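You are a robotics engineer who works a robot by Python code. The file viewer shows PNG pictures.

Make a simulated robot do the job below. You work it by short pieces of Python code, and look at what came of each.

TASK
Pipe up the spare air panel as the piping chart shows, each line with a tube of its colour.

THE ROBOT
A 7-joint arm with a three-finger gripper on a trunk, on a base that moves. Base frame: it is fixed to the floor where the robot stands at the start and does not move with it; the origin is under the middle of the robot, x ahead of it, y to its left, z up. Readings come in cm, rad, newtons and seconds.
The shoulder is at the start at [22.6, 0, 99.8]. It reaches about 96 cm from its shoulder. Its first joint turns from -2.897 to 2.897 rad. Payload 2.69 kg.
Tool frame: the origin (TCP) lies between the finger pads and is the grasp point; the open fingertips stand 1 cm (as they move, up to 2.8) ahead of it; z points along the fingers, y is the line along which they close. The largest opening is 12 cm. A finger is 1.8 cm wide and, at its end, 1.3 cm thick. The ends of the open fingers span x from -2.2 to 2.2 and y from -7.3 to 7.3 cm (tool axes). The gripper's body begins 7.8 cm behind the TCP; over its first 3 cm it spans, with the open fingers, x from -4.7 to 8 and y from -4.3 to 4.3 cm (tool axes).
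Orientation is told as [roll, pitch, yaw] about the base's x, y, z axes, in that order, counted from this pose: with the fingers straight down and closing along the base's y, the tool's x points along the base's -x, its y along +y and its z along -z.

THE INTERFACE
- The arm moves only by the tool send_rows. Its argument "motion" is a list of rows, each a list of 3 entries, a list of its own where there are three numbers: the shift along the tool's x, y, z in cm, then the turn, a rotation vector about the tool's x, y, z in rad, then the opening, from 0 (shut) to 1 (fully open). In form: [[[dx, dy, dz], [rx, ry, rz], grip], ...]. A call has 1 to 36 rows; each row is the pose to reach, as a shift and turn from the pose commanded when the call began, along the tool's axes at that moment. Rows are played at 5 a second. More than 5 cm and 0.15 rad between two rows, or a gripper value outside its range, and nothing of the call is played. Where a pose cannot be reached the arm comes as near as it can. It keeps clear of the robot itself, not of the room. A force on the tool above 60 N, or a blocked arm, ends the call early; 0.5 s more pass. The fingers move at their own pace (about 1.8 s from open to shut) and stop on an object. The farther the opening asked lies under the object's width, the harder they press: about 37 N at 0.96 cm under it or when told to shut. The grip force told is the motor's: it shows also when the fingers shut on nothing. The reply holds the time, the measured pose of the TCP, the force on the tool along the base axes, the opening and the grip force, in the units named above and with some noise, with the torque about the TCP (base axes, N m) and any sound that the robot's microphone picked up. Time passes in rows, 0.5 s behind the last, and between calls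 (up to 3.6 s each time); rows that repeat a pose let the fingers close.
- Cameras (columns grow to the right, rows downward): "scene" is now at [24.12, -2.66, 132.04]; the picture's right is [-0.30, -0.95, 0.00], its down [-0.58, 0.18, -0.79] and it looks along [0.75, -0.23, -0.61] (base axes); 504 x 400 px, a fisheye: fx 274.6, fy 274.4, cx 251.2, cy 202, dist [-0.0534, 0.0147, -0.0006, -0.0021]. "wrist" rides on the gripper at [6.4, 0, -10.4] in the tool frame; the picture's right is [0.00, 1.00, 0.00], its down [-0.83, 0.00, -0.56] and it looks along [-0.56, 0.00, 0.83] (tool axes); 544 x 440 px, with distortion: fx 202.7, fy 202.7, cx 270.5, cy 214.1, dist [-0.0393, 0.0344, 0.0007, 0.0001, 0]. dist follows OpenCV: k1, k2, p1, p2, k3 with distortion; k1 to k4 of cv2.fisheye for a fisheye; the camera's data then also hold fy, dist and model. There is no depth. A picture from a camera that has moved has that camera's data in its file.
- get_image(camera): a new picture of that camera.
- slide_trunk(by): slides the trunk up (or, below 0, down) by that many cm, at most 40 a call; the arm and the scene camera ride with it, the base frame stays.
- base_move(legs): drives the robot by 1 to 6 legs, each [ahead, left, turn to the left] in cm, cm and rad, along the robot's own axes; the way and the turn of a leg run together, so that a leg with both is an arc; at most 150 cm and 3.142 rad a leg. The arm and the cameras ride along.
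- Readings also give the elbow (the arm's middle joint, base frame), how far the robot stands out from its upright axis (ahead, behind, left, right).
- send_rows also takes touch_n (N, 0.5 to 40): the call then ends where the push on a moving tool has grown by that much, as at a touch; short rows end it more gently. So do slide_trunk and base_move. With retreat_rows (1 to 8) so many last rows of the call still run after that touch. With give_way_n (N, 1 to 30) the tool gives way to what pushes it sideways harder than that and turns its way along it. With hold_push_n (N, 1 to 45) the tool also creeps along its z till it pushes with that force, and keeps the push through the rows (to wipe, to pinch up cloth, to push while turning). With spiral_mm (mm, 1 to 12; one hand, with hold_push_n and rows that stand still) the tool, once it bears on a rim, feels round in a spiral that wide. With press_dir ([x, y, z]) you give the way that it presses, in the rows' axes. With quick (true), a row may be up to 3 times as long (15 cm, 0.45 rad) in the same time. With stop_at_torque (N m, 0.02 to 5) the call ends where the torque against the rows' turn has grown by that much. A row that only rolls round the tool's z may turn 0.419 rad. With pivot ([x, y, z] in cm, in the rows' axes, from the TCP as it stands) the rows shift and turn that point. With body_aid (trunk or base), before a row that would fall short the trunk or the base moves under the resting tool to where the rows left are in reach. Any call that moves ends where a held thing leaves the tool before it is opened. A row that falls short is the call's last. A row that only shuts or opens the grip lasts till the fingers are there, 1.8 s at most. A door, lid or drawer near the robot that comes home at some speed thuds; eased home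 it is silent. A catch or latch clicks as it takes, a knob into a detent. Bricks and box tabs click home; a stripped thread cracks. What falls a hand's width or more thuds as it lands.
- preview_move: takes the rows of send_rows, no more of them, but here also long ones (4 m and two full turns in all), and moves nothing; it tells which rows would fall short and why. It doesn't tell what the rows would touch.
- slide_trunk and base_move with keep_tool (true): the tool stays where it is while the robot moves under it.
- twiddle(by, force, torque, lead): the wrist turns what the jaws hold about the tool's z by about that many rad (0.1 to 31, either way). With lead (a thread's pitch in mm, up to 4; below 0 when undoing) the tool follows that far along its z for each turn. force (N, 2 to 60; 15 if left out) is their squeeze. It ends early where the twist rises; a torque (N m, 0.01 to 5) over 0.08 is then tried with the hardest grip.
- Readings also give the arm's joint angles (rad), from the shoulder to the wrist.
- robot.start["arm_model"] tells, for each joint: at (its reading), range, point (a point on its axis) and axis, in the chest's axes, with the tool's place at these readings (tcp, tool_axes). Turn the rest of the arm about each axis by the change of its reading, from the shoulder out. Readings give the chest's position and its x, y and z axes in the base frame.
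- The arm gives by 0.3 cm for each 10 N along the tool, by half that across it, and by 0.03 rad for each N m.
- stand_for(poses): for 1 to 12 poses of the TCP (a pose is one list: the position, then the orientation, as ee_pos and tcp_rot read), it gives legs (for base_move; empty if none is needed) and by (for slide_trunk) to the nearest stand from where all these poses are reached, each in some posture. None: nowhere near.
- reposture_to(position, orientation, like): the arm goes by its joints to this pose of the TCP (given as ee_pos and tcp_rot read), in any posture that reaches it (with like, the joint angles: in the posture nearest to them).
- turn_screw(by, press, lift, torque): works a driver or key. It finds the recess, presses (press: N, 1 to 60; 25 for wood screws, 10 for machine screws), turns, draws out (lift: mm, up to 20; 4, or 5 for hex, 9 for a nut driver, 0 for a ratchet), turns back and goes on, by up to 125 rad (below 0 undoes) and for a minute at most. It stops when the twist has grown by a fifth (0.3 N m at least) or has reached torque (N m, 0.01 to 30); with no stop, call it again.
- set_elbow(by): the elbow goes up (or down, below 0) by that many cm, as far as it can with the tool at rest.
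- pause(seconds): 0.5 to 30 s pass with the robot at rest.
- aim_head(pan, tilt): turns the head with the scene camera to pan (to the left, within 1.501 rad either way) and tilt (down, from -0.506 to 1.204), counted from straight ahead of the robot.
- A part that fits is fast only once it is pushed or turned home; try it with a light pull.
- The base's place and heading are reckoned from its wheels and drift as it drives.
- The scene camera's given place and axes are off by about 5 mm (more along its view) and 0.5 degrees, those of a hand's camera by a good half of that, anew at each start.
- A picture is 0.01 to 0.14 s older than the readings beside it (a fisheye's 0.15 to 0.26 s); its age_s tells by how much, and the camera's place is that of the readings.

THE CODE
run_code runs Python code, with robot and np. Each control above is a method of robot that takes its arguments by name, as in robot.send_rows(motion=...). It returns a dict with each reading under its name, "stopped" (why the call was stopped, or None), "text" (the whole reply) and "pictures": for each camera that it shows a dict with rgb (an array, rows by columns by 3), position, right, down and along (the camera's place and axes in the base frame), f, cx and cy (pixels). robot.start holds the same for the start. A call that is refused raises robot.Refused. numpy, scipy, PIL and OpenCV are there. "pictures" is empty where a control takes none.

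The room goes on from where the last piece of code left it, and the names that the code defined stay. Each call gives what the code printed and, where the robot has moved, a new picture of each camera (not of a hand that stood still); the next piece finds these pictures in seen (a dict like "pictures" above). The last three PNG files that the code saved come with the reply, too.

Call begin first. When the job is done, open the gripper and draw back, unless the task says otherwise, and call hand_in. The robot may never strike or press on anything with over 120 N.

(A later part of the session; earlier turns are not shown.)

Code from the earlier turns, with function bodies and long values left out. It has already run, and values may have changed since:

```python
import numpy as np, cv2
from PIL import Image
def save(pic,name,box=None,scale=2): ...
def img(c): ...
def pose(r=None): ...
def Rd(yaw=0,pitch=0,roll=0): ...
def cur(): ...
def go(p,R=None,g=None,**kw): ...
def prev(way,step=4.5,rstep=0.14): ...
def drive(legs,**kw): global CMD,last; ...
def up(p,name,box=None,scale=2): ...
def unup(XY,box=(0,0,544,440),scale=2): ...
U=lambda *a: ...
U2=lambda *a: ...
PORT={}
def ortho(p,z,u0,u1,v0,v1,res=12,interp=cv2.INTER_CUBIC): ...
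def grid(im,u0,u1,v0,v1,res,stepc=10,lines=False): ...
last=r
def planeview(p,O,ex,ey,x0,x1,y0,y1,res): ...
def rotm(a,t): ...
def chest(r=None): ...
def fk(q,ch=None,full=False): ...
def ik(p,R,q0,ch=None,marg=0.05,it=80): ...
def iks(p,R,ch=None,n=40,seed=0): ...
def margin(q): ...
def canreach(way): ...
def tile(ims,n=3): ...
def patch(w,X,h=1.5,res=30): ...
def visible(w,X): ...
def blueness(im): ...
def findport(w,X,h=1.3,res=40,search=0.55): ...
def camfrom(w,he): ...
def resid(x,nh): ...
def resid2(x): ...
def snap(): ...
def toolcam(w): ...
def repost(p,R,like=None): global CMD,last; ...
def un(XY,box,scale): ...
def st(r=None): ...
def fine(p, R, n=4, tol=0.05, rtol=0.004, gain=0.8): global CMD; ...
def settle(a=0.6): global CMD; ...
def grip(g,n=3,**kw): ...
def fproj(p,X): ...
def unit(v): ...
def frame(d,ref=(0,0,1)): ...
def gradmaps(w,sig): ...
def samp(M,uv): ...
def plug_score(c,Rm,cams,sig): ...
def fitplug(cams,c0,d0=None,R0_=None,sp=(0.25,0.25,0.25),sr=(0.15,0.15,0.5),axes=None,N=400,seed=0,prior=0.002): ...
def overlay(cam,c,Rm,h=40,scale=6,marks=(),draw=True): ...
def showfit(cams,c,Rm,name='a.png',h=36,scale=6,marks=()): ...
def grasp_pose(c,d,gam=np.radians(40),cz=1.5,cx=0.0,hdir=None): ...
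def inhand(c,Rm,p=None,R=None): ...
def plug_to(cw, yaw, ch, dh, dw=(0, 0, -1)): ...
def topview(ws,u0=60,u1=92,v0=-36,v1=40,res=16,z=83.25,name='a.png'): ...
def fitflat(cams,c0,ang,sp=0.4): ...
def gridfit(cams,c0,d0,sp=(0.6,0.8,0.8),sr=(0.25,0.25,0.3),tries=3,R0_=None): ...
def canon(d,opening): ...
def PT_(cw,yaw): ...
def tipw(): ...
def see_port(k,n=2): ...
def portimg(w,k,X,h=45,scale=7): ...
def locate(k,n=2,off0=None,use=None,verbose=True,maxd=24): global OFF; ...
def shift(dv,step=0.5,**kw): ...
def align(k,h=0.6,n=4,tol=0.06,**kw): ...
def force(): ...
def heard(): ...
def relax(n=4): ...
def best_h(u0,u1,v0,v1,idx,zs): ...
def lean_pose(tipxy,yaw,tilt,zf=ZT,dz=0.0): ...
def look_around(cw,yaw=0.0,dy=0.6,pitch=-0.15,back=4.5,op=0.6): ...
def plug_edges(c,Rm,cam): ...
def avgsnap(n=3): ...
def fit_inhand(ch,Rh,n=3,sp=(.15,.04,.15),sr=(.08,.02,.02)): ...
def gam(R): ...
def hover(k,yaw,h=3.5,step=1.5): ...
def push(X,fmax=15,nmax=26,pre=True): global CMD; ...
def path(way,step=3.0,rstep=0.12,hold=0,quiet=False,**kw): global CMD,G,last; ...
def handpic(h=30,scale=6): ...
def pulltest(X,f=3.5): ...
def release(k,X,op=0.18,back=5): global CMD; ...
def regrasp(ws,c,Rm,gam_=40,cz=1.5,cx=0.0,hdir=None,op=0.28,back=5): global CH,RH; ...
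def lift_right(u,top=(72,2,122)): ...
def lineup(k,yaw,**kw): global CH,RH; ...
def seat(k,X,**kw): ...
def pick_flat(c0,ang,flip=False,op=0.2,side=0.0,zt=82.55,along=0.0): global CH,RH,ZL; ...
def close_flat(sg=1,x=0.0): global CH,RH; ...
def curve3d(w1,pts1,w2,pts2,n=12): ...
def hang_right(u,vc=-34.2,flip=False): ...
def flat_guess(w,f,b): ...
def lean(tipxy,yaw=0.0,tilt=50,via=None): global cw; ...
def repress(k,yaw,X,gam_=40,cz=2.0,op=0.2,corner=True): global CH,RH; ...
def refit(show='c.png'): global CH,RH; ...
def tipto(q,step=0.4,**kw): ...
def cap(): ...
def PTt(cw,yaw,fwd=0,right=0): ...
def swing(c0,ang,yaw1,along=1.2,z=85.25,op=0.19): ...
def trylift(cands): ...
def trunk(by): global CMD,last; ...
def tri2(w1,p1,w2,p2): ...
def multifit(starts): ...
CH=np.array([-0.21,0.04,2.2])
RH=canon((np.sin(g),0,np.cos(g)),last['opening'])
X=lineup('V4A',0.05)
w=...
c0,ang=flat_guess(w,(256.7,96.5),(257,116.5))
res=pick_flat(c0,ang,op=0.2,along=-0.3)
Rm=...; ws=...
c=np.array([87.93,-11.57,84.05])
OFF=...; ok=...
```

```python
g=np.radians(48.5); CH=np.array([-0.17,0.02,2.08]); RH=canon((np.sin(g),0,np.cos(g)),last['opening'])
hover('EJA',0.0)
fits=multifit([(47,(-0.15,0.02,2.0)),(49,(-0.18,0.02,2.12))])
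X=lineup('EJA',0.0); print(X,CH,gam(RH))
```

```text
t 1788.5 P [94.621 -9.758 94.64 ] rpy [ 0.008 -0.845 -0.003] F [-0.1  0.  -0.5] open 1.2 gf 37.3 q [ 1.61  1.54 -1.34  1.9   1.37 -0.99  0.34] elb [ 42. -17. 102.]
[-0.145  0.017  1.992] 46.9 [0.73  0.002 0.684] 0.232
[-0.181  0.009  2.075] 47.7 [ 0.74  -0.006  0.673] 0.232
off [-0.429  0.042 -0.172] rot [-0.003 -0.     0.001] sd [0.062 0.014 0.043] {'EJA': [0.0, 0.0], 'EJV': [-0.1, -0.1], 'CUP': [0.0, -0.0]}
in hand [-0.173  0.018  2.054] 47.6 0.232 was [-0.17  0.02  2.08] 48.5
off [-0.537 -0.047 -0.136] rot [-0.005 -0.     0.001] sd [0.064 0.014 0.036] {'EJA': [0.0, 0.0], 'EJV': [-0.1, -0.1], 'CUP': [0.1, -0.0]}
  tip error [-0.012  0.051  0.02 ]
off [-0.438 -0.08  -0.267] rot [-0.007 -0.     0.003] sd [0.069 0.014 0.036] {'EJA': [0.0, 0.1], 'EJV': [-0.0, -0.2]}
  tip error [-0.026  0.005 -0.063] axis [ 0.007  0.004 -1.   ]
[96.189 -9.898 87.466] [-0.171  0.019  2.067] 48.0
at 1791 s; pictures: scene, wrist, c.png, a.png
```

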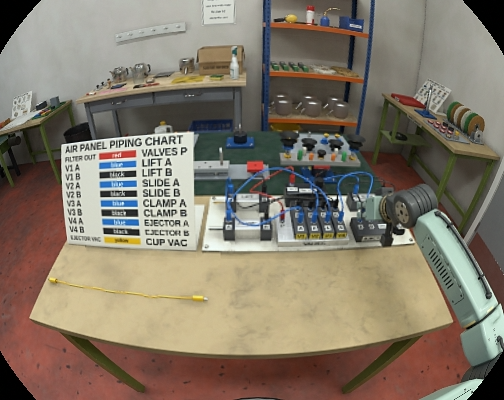

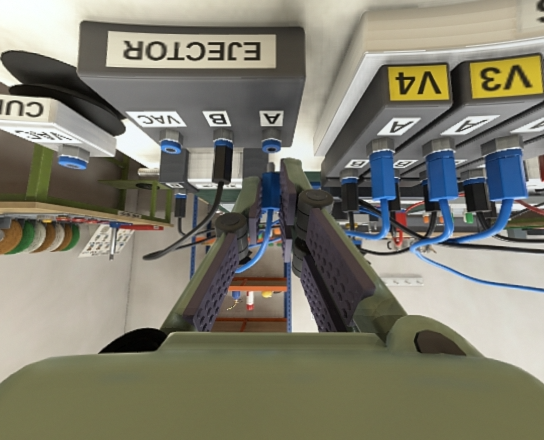

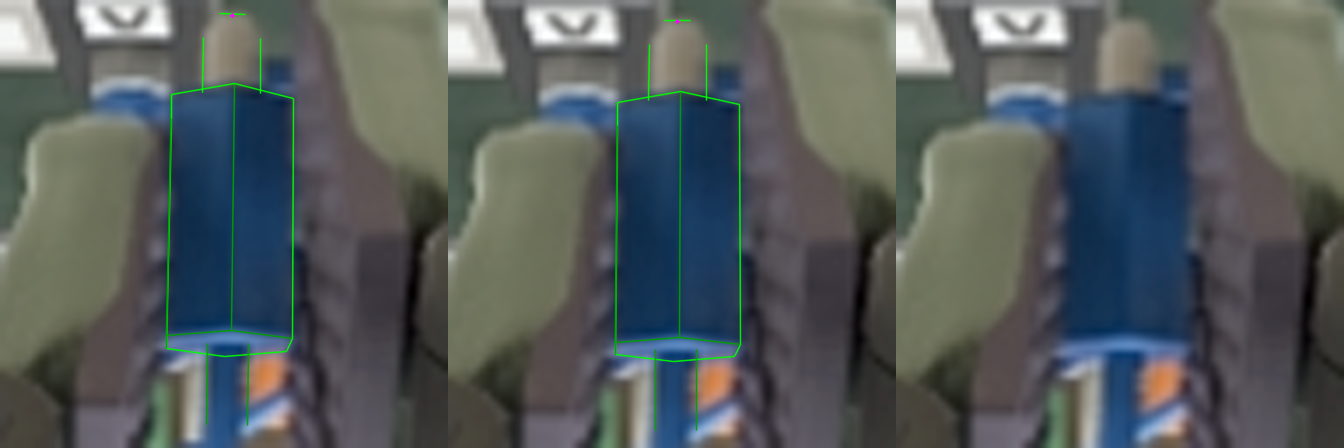

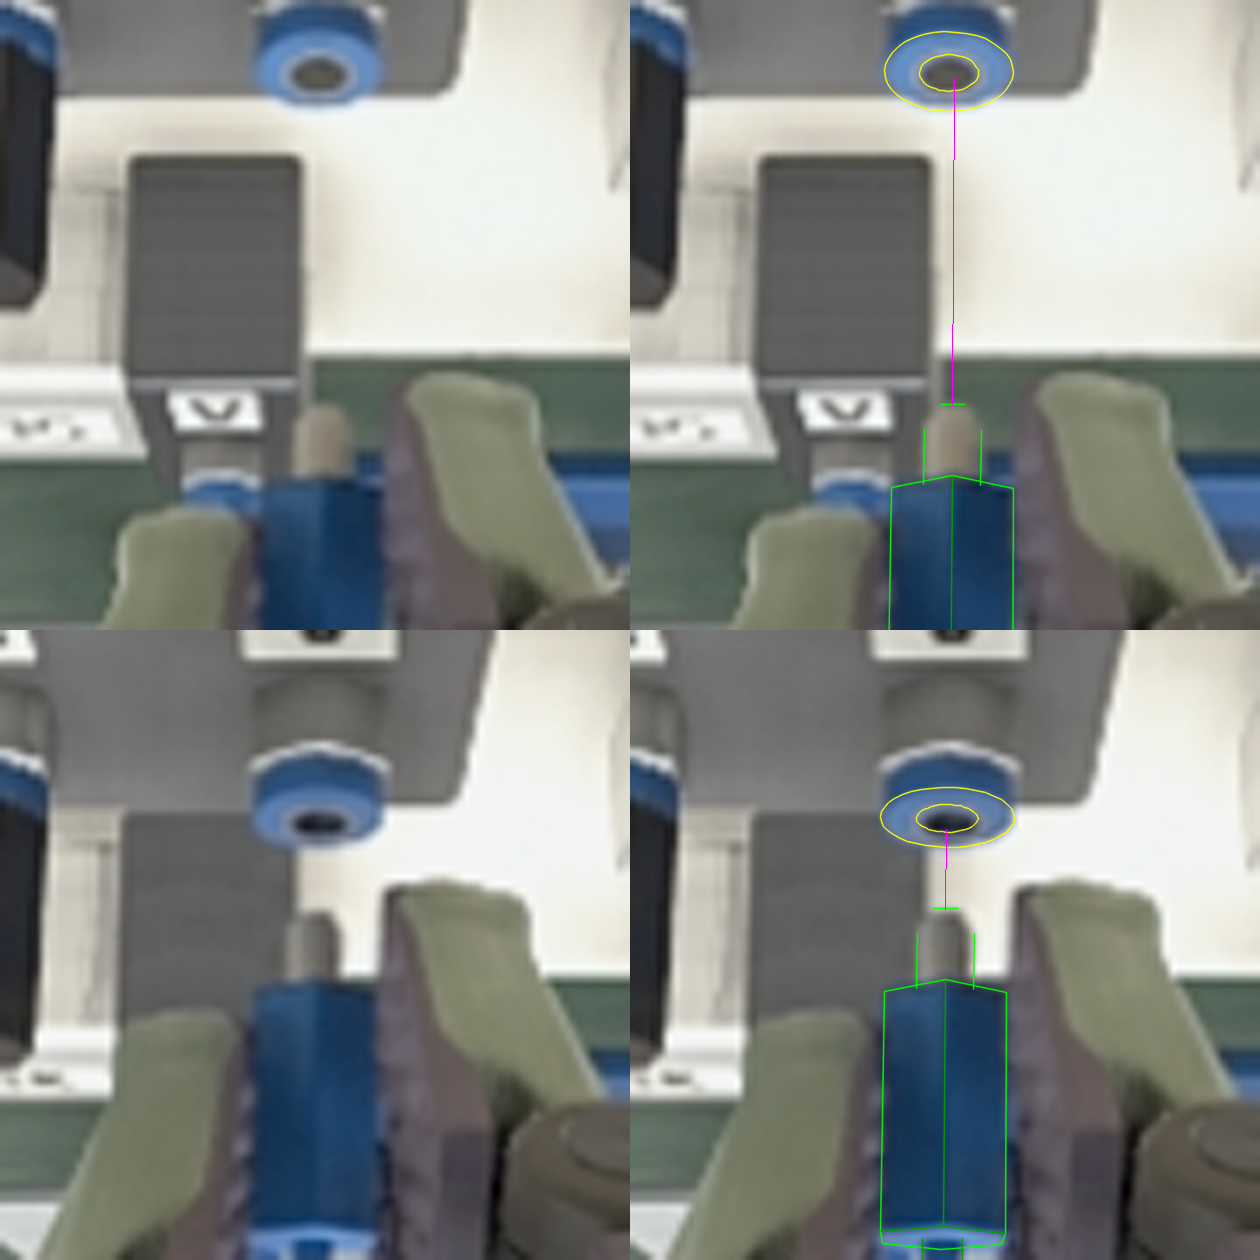

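```python
ok=seat('EJA',X,op=0.155)
if ok:
    p,R=cur()
    path([(p+[-5,0,6],R),((88,-12,106),Rd(0,-0.1),1.0)],step=2,hold=4); settle()
    w=snap(); save(w,'b.png',(100,40,440,330),4)
```

```text
0 [0.141 0.071 0.123] [-0.3 -0.   0.1] 1.2 []
1 [0.19  0.047 0.026] [0.5 0.1 1. ] 1.2 []
2 [ 0.21  -0.013 -0.151] [0.3 0.1 2.4] 1.2 []
3 [ 0.194 -0.011 -0.247] [0.9 0.1 3.1] 1.2 []
4 [ 0.192 -0.011 -0.294] [ 0.9 -0.   4.9] 1.2 []
5 [ 0.209  0.08  -0.484] [1.1 0.1 6.2] 1.2 []
6 [ 0.289  0.069 -0.437] [ 1.3 -0.   8.1] 1.2 []
7 [ 0.266  0.154 -0.612] [ 1.   0.1 10.4] 1.2 []
8 [ 0.289  0.194 -0.874] [ 1.4 -0.2  9. ] 1.2 ['heard: snap']
9 [ 0.188  0.129 -0.979] [-0.9  0.5  8.9] 1.2 []
10 [ 0.186  0.132 -0.988] [ 0.9 -0.  12.1] 1.2 []
11 [ 0.183  0.134 -0.993] [ 1.7  0.3 15.5] 1.2 []
snapped True
pull [-2.1  0.2 -8.1] moved [ 0.119 -0.051  0.001] []
holds True
relaxed [1.9 0.3 0.2]
t 1812.6 P [90.879 -9.953 93.03 ] rpy [ 0.005 -0.853 -0.001] F [ 0.6 -0.1  0.4] open 1.81 gf 0.0 q [ 1.72  1.54 -1.35  2.01  1.38 -0.97  0.34] elb [ 38. -17. 101.]
t 1815.8 P [ 87.86  -11.969 106.21 ] rpy [-0.    -0.097 -0.006] F [-0.1 -0.4  0.2] open 11.97 gf 0.1 q [ 1.33  2.   -1.34  1.29  1.93 -1.8   0.08] elb [ 52. -11. 117.]
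at 1816 s; pictures: scene, wrist, a.png, b.png
```

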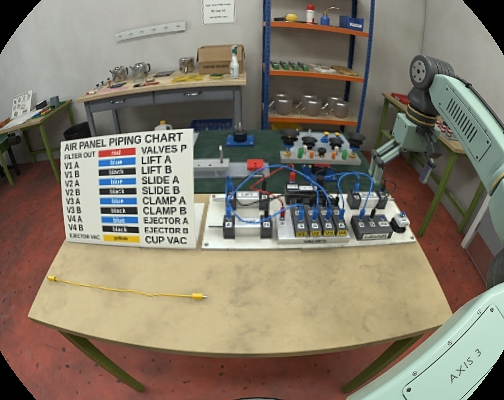

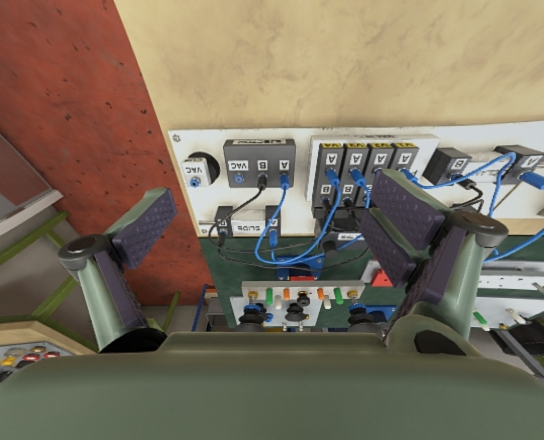

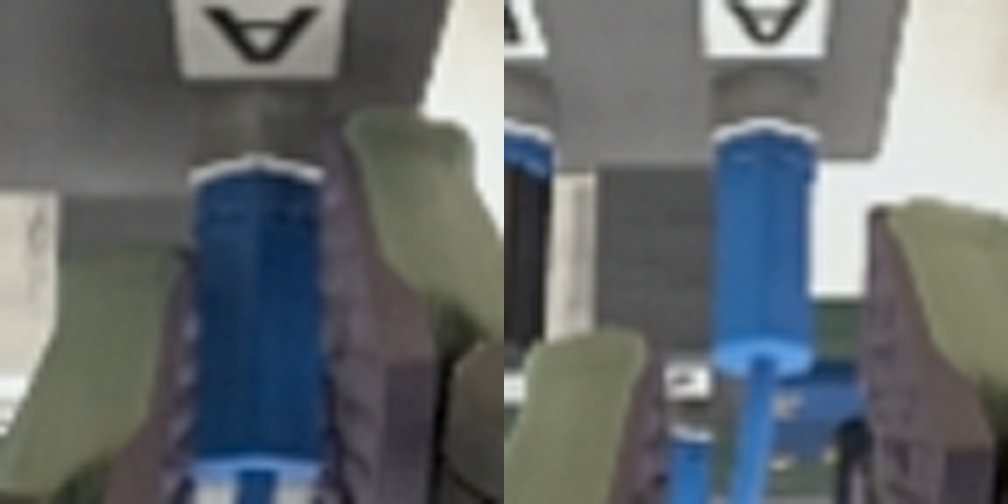

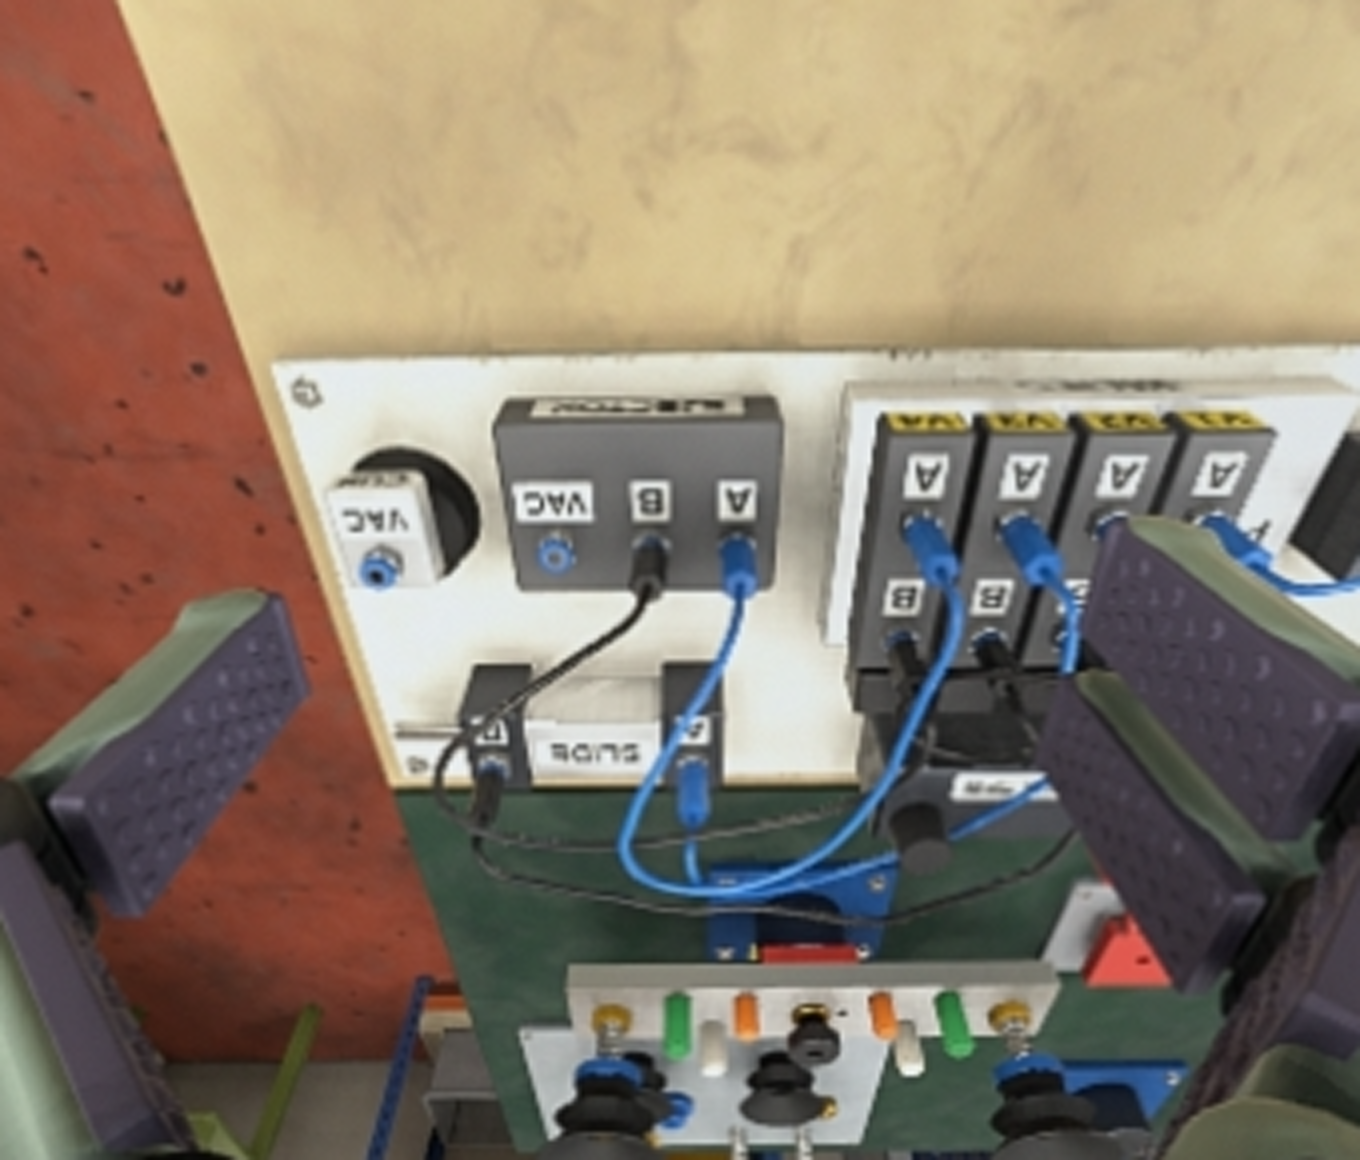

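```python
way=[((78,10,104),Rd(0.7,0),0.6),((75,30,96),Rd(1.5,0))]
ok,t=canreach(way); print(t)
if ok: path(way,step=2.5,hold=2); settle()
w=snap(); save(w,'b.png',None,2)
```

```text
every row is in reach
t 1820.0 P [74.846 30.151 95.77 ] rpy [0.    0.008 1.496] F [ 0.2  0.5 -0.4] open 7.14 gf 0.1 q [ 0.88  1.95 -1.23  2.15  2.07 -1.63 -0.15] elb [ 64.  -4. 116.]
at 1820 s; pictures: scene, wrist, b.png
```

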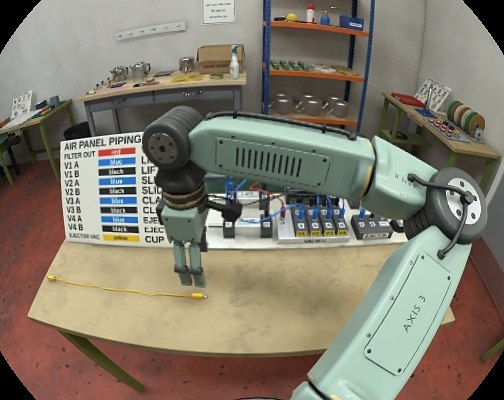

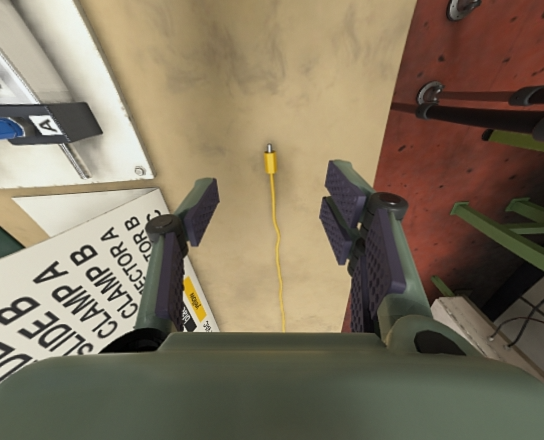

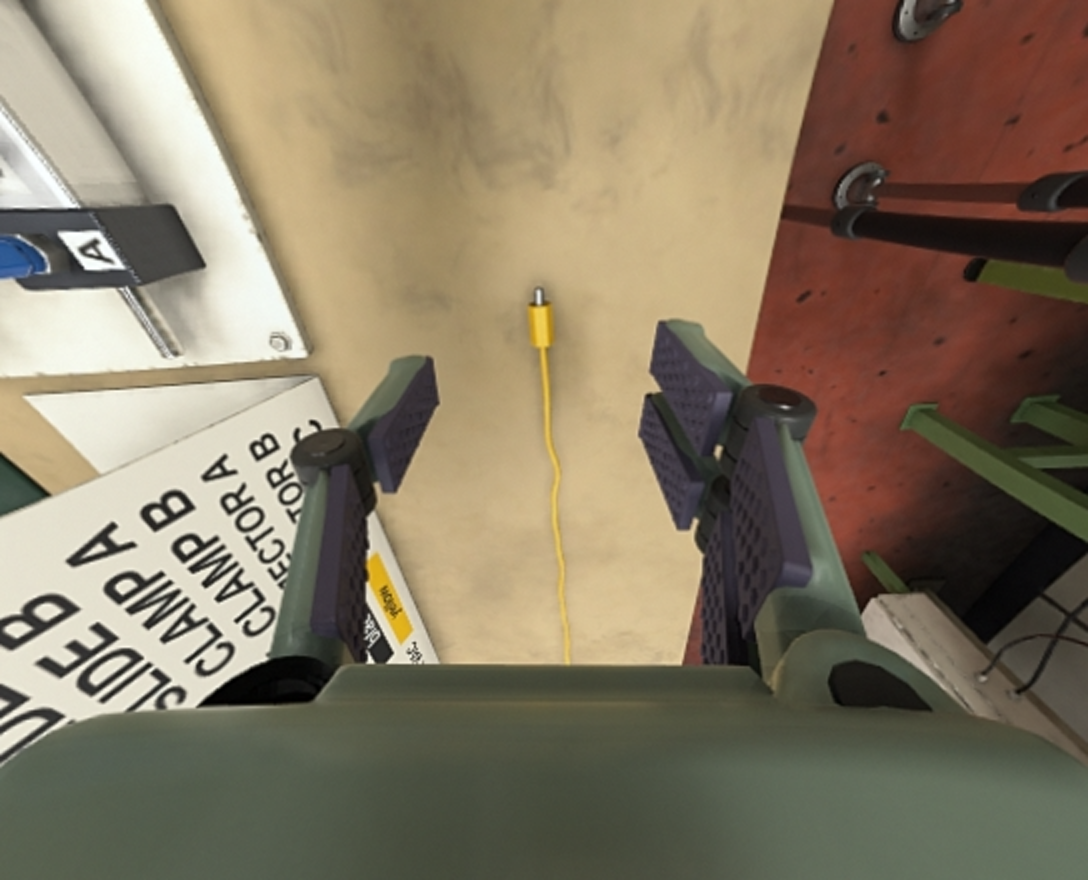

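```python
c0,ang=flat_guess(w,(270,152),(270.8,173))
res=pick_flat(c0,ang,op=0.2,along=0.0)
if res and 1.1<last['opening']<1.5:
    p,R=cur(); u=76.5
    path([(p+[0,-0.5,2.5],R),((76,10,87.5),Rd(1.57)),((u,-22,87.5),Rd(1.57)),((u,-29,87.5),Rd(1.57))],step=1.8,quiet=True)
    ws,c,Rm=hang_right(u)
```

```text
guess [74.91 31.94 83.2 ] -1.5935155582456912
plug [74.945 31.738 83.148] [ 0.015 -1.     0.   ] 0.202
plug [74.946 31.767 83.145] [-0.023 -1.     0.001] 0.194
t 1825.0 P [75.062 31.722 84.89 ] rpy [-0.001 -0.006  1.558] F [ 0.2  0.2 -0.6] open 2.43 gf 0.2 q [ 0.82  1.82 -1.48  2.26  1.83 -1.48 -0.12] elb [ 67.  -4. 111.]
   > stopped in row 12: the force on the tool changed by as much as was asked; the commanded pose now lies on the row's line, as far along as the tool got
down at [75.062 31.722 84.89 ] expected [74.946 31.767 84.77 ] touched True
t 1826.9 P [75.006 31.7   84.83 ] rpy [-0.001 -0.006  1.558] F [ 0.1 -0.1  0.1] open 1.39 gf 36.8 q [ 0.82  1.82 -1.48  2.26  1.83 -1.48 -0.13] elb [ 67.  -4. 110.]
in hand [-0.118  0.021  1.652] [ 1.    -0.007 -0.002] 0.21
t 1844.3 P [ 77.777 -34.619  86.15 ] rpy [ 0.003 -0.004  2.071] F [-0.1 -0.  -0.4] open 8.35 gf 0.0 q [ 1.47  1.66 -1.45  1.01  1.58 -1.72 -2.53] elb [ 47. -16. 104.]
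hanging [ 76.39  -33.232  79.468] [-0.001 -0.581 -0.814] [ 1.    -0.022  0.014] 0.24
at 1844 s; pictures: scene, wrist, a.png, c.png
```

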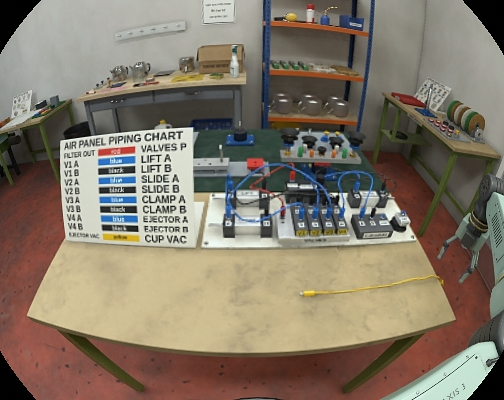

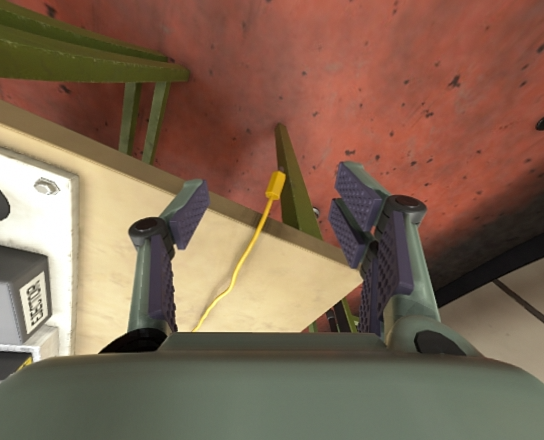

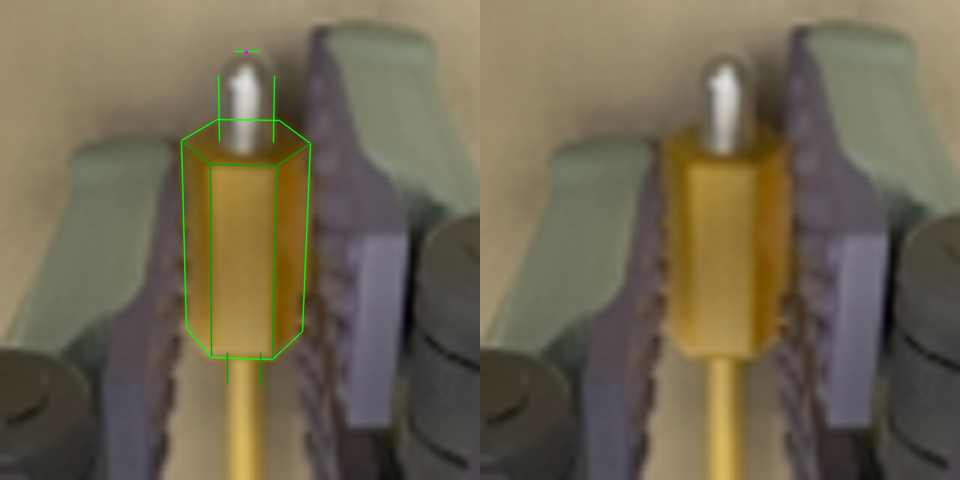

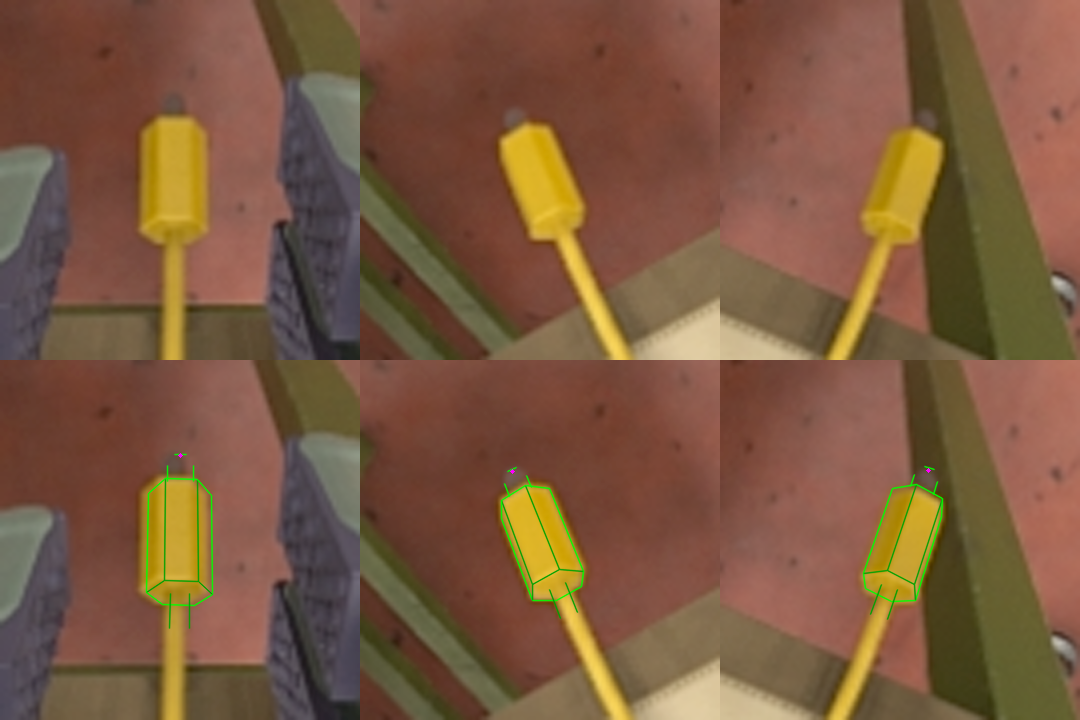

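```python
ok=regrasp(ws,c,Rm,gam_=41,cx=0.05,cz=1.75); print(ok)
if ok:
    p,R=cur()
    ok=trylift([[(p+[0,-1,7],R),((u+1,-27,96),Rd(1.3,-0.3)),PT_((78,-14,105),0.8),PT_((78,-2,116),0.5)]])
if ok:
    ok=trylift([[PT_((77,-3,122.5),0.3),PT_((75,-16,122.5),0.1)],[PT_((79,-2,122.5),0.3),PT_((77,-14,122),0.1)]])
if ok:
    robot.pause(seconds=1.5)
    p,R=cur(); go(p+[0,0,-7.5],R,step=1.0,hold=2)
    s1=img('scene')
    way=[PT_((85,-17,109),0.0),PT_((93,-19.5,102),0.0),PT_((96,-21,97.5),0.0)]
    ok,t=canreach(way); print(t)
    if ok: path(way,step=1.2,hold=3,touch_n=6)
    s2=img('scene')
    Image.fromarray(np.concatenate([cv2.resize(s['rgb'][100:320,284:504],None,fx=4,fy=4,interpolation=cv2.INTER_CUBIC) for s in(s1,s2)],1)).save('b.png')
    save(snap(),'c.png',(120,0,420,260),4)
```

```text
refit [ 76.535 -33.259  79.427] [ 0.145 -0.027 -0.041] [ 0.014 -0.579 -0.815] 0.232
t 1848.4 P [ 76.474 -33.179  81.12 ] rpy [ 0.003 -0.097  1.6  ] F [0.4 0.3 0. ] open 3.32 gf 0.1 q [ 1.51  1.56 -1.44  1.05  1.58 -1.72 -2.05] elb [ 46. -16. 101.]
before closing [ 0.246 -0.064  1.677] [0.655 0.    0.755]
t 1850.0 P [ 76.466 -33.16   81.18 ] rpy [ 0.003 -0.097  1.6  ] F [-0.2 -0.1 -0.2] open 1.41 gf 36.9 q [ 1.51  1.56 -1.44  1.05  1.58 -1.72 -2.05] elb [ 46. -16. 101.]
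in hand [0.211 0.04  1.81 ] 40.4 0.222
True
every row is in reach
t 1858.2 P [ 77.147  -2.494 117.64 ] rpy [-0.01  -0.698  0.51 ] F [ 0.   0.1 -0.1] open 1.37 gf 36.9 q [ 1.84  1.91 -0.87  1.78  2.3  -1.45 -0.24] elb [ 35. -13. 115.]
every row is in reach
t 1862.3 P [ 73.984 -15.908 124.17 ] rpy [-0.014 -0.702  0.111] F [-0.2 -0.1 -0.3] open 1.37 gf 36.7 q [ 1.82  1.92 -0.76  1.47  2.05 -1.66 -0.11] elb [ 35. -13. 116.]
t 1866.1 P [ 73.885 -16.174 116.53 ] rpy [-0.014 -0.702  0.111] F [ 0.2  0.5 -0.5] open 1.37 gf 36.4 q [ 1.89  1.77 -0.82  1.68  1.99 -1.57 -0.08] elb [ 32. -14. 110.]
every row is in reach
t 1878.2 P [ 95.028 -20.862  98.79 ] rpy [-0.013 -0.702  0.008] F [ 0.3 -0.1  0. ] open 1.37 gf 36.9 q [ 1.51  1.64 -1.23  1.46  1.62 -1.21 -0.03] elb [ 46. -16. 105.]
at 1878 s; pictures: scene, wrist, a.png, b.png, c.png
```

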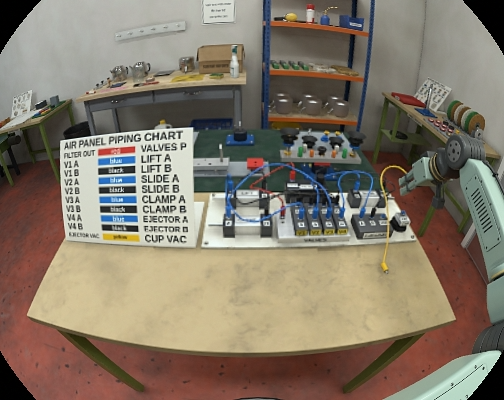

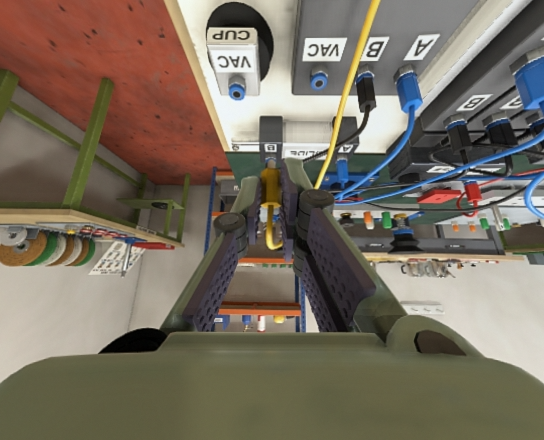

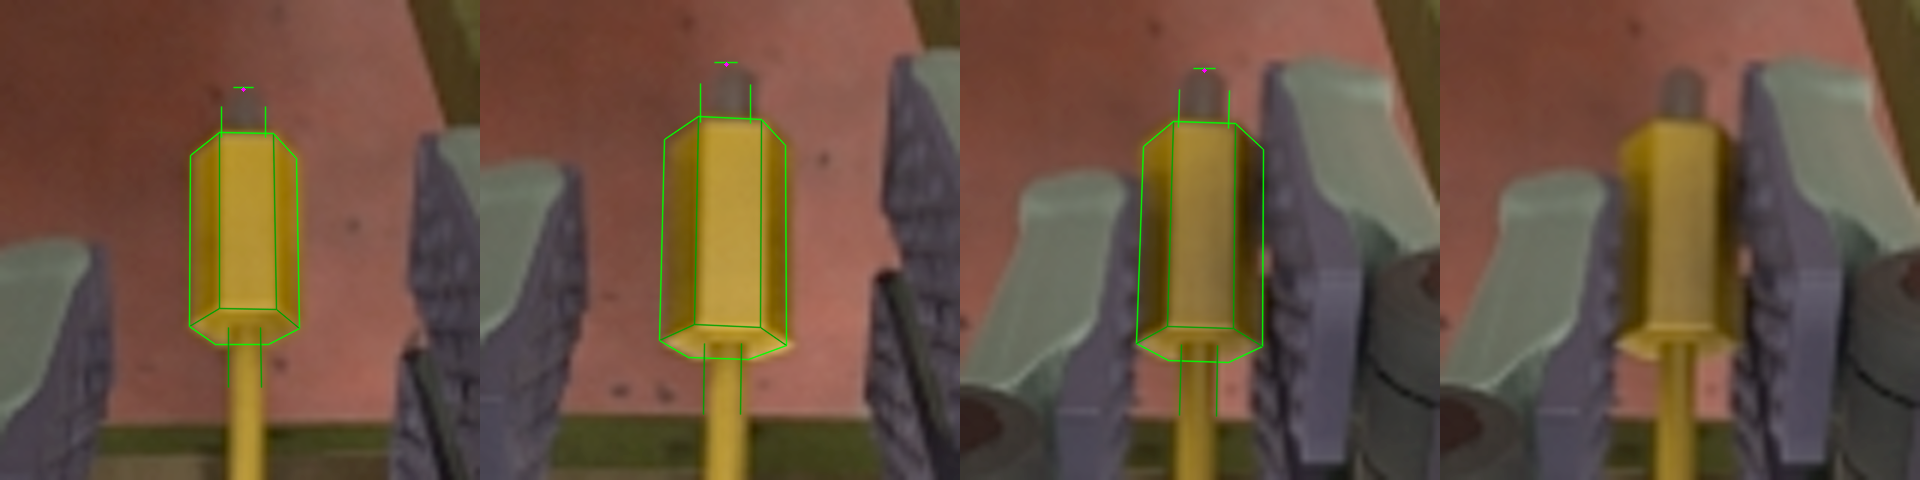

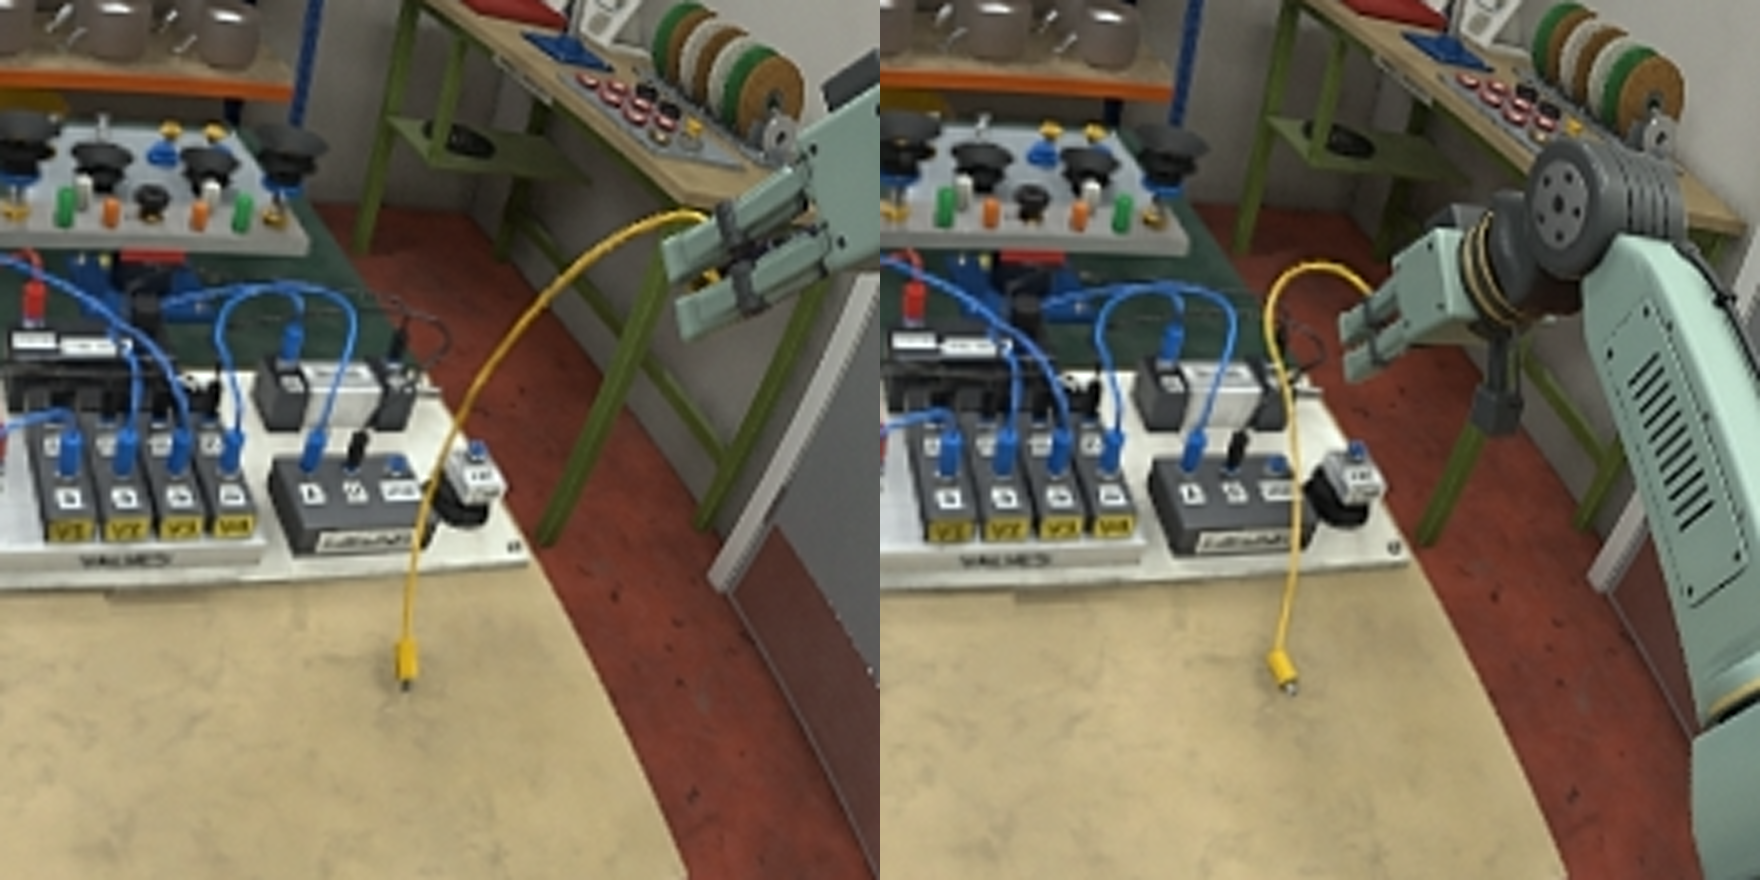

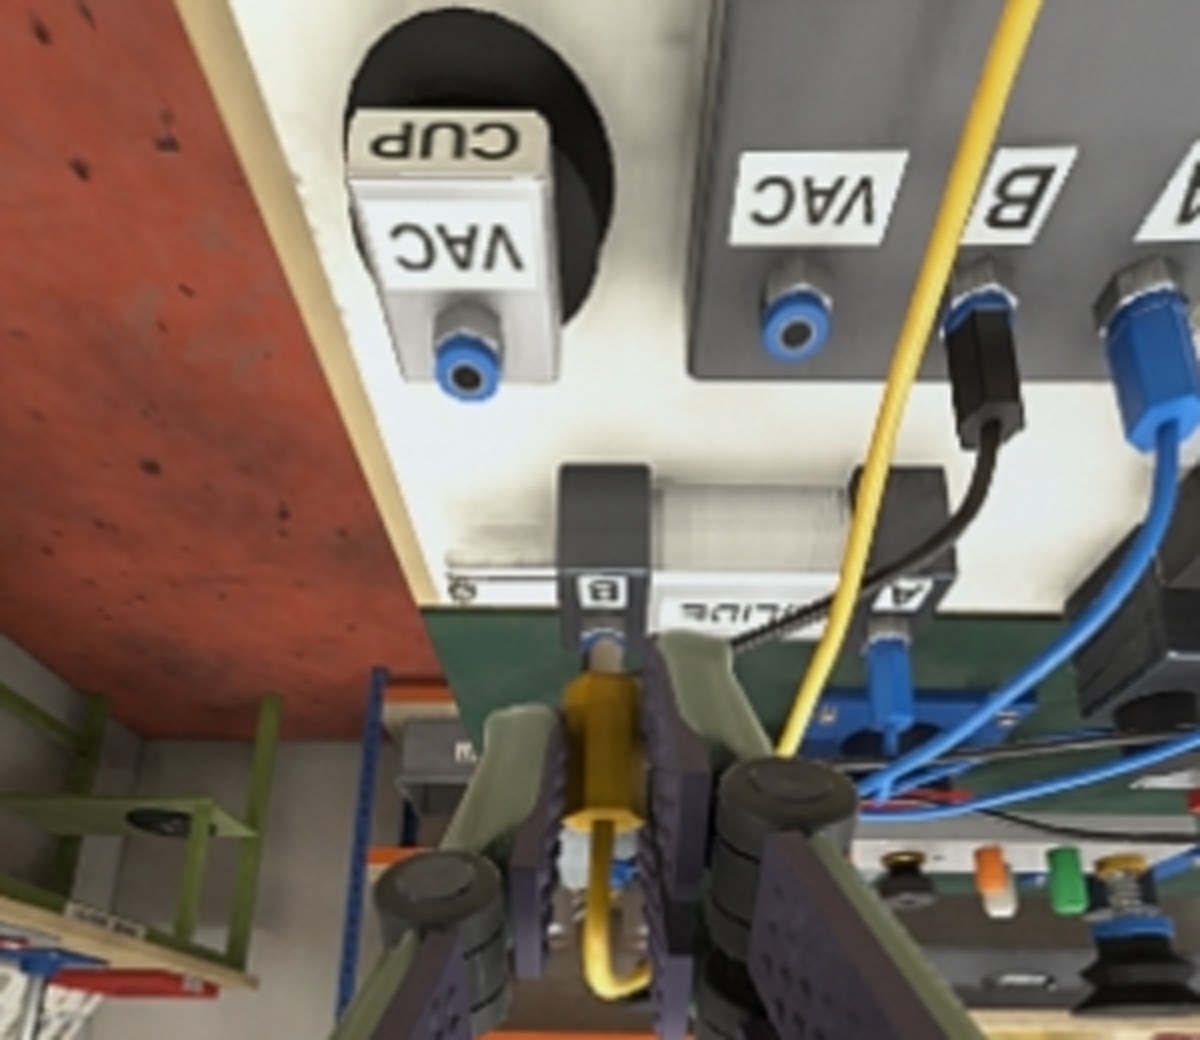

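```python
refit(show='c.png')
OFF=np.array([-0.4,-0.02,-0.15])
r=go(*PT_(PORT['CUP']+OFF+[0,0,2.2+3.5],0.0),step=0.8,hold=2,touch_n=5); settle()
X=lineup('CUP',0.0); print(X,CH,RH[:,2],gam(RH))
```

```text
[([0.21, 0.04, 1.81], 39.5, 0.234), ([0.19, 0.04, 1.85], 40.1, 0.234), ([0.15, 0.03, 1.95], 40.7, 0.233)] was [0.211 0.04  1.81 ] 40.4
t 1880.5 P [ 95.319 -23.845  96.03 ] rpy [ 0.001 -0.699 -0.003] F [ 0.  -0.1 -0.9] open 1.37 gf 37.3 q [ 1.49  1.59 -1.24  1.37  1.61 -1.2  -0.13] elb [ 47. -16. 103.]
off [-0.546  0.026 -0.195] rot [ 0.002 -0.    -0.001] sd [0.069 0.015 0.062] {'EJV': [-0.0, -0.1], 'CUP': [0.0, 0.0]}
in hand [0.194 0.038 1.821] 39.4 0.232 was [0.2   0.038 1.834] 40.2
off [-0.446 -0.067 -0.207] rot [ 0.001 -0.    -0.001] sd [0.066 0.014 0.05 ] {'EJV': [0.0, -0.1], 'CUP': [-0.0, 0.0]}
  tip error [-0.058 -0.009  0.214]
off [-0.482  0.011 -0.049] rot [ 0.003 -0.    -0.001] sd [0.067 0.014 0.048] {'EJV': [-0.0, -0.1], 'CUP': [0.0, 0.0]}
  tip error [-0.026 -0.021 -0.149] axis [ 0.004  0.001 -1.   ]
[ 96.433 -23.805  88.885] [0.197 0.038 1.828] [0.64  0.    0.768] 39.8
at 1883 s; pictures: scene, wrist, c.png, a.png
```

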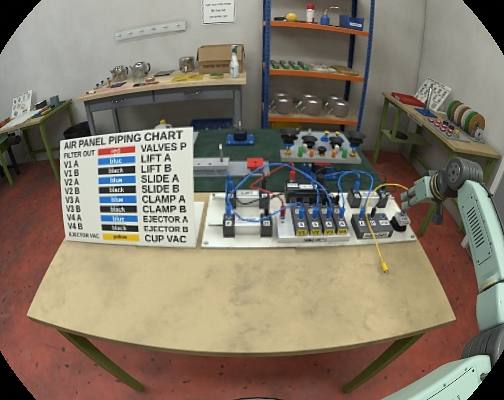

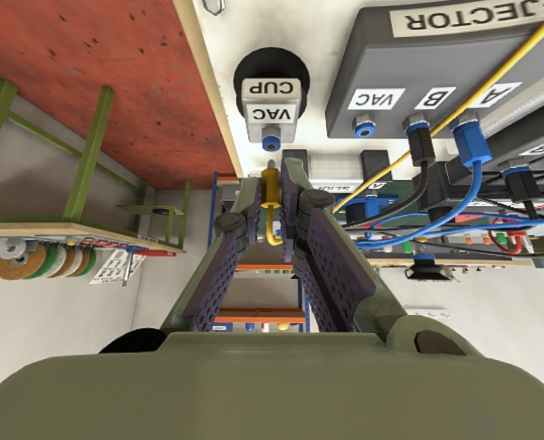

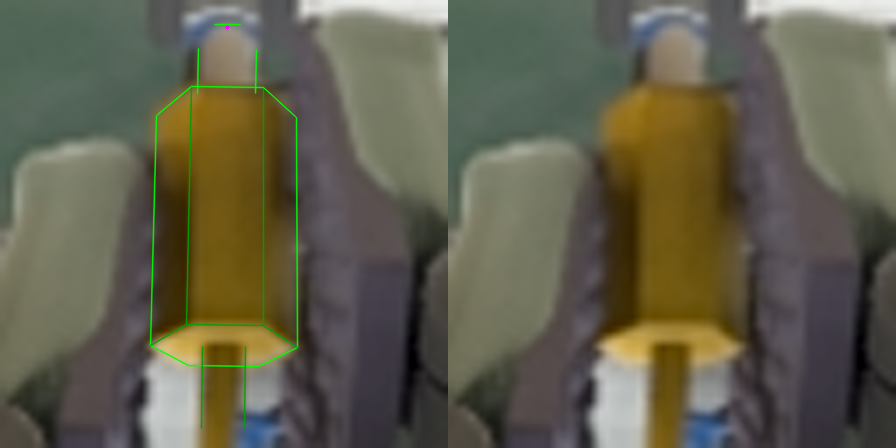

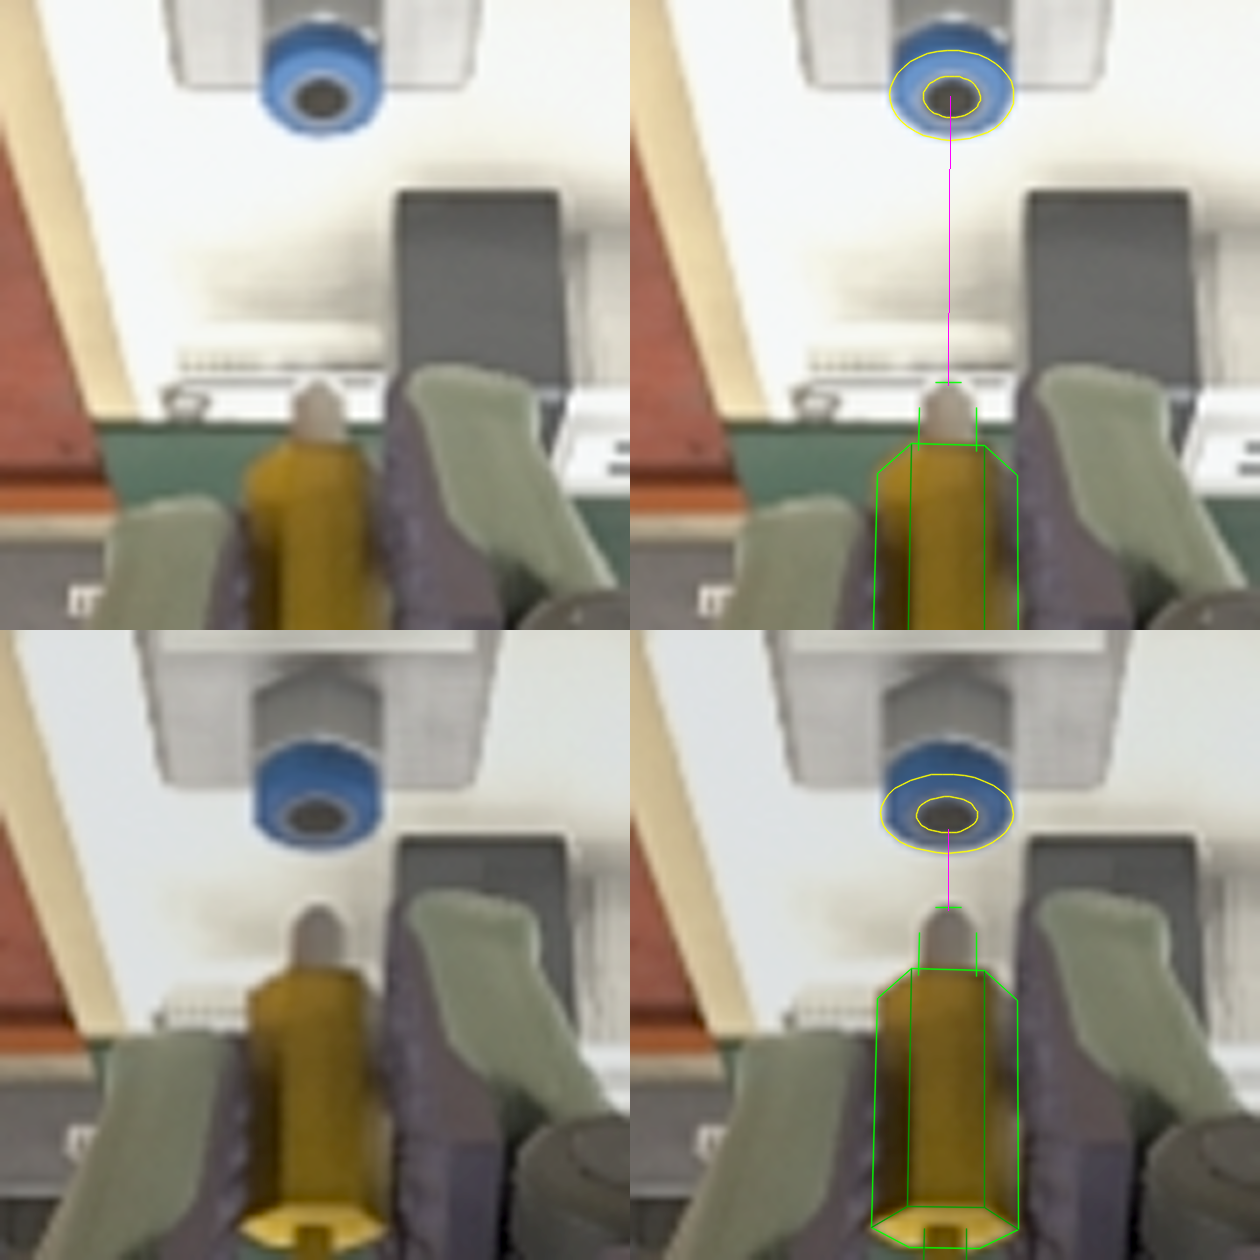

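```python
ok=seat('CUP',X,op=0.17)
if ok:
    p,R=cur()
    path([(p+[-5,0,6],R),((84,-15,102),Rd(0,-0.2),0.8)],step=2,hold=3); settle()
    w=snap(); save(w,'b.png',(130,50,410,300),4)
```

```text
0 [ 0.281  0.07  -0.181] [ 0.3 -0.1 -0.3] 1.37 []
1 [ 0.235  0.044 -0.231] [-1.2 -0.6  1. ] 1.37 []
2 [ 0.054 -0.052 -0.329] [ 0.2 -0.4  2.4] 1.37 []
3 [ 0.083  0.058 -0.333] [ 0.8 -0.2  4.1] 1.37 []
4 [ 0.116  0.049 -0.498] [-1.1  0.2  6. ] 1.37 []
5 [ 0.131  0.045 -0.513] [-1.6 -0.3  7.1] 1.37 []
6 [ 0.134 -0.075 -0.596] [ 1.9 -2.2  9.8] 1.37 []
7 [ 0.322 -0.025 -0.646] [ 0.1 -1.  11.1] 1.37 []
8 [ 0.315 -0.023 -0.668] [-0.1 -0.3 12.4] 1.37 []
9 [ 0.032 -0.023 -1.12 ] [-0.7 -0.1  9.3] 1.37 ['heard: snap']
10 [ 0.038 -0.029 -1.125] [-0.8 -0.5 11.5] 1.37 []
11 [ 0.03  -0.029 -1.127] [-0.7 -0.4 13.7] 1.37 []
12 [ 0.03  -0.036 -1.131] [-0.6  0.1 16.4] 1.37 []
snapped True
pull [-0.1 -0.2 -3.7] moved [-0.019 -0.003  0.015] []
holds True
relaxed [-1.   0.7  0.5]
t 1905.0 P [ 92.5   -23.899  95.31 ] rpy [-0.002 -0.701  0.001] F [ 0.4 -0.  -0.1] open 2.03 gf 0.1 q [ 1.58  1.59 -1.26  1.47  1.64 -1.18 -0.12] elb [ 44. -17. 102.]
t 1907.4 P [ 84.181 -15.087 102.1  ] rpy [-0.006 -0.196  0.002] F [-0.1  0.2 -0.1] open 9.61 gf 0.1 q [ 1.52  1.9  -1.27  1.5   1.88 -1.68  0.07] elb [ 46. -14. 113.]
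at 1907 s; pictures: scene, wrist, a.png, b.png
```

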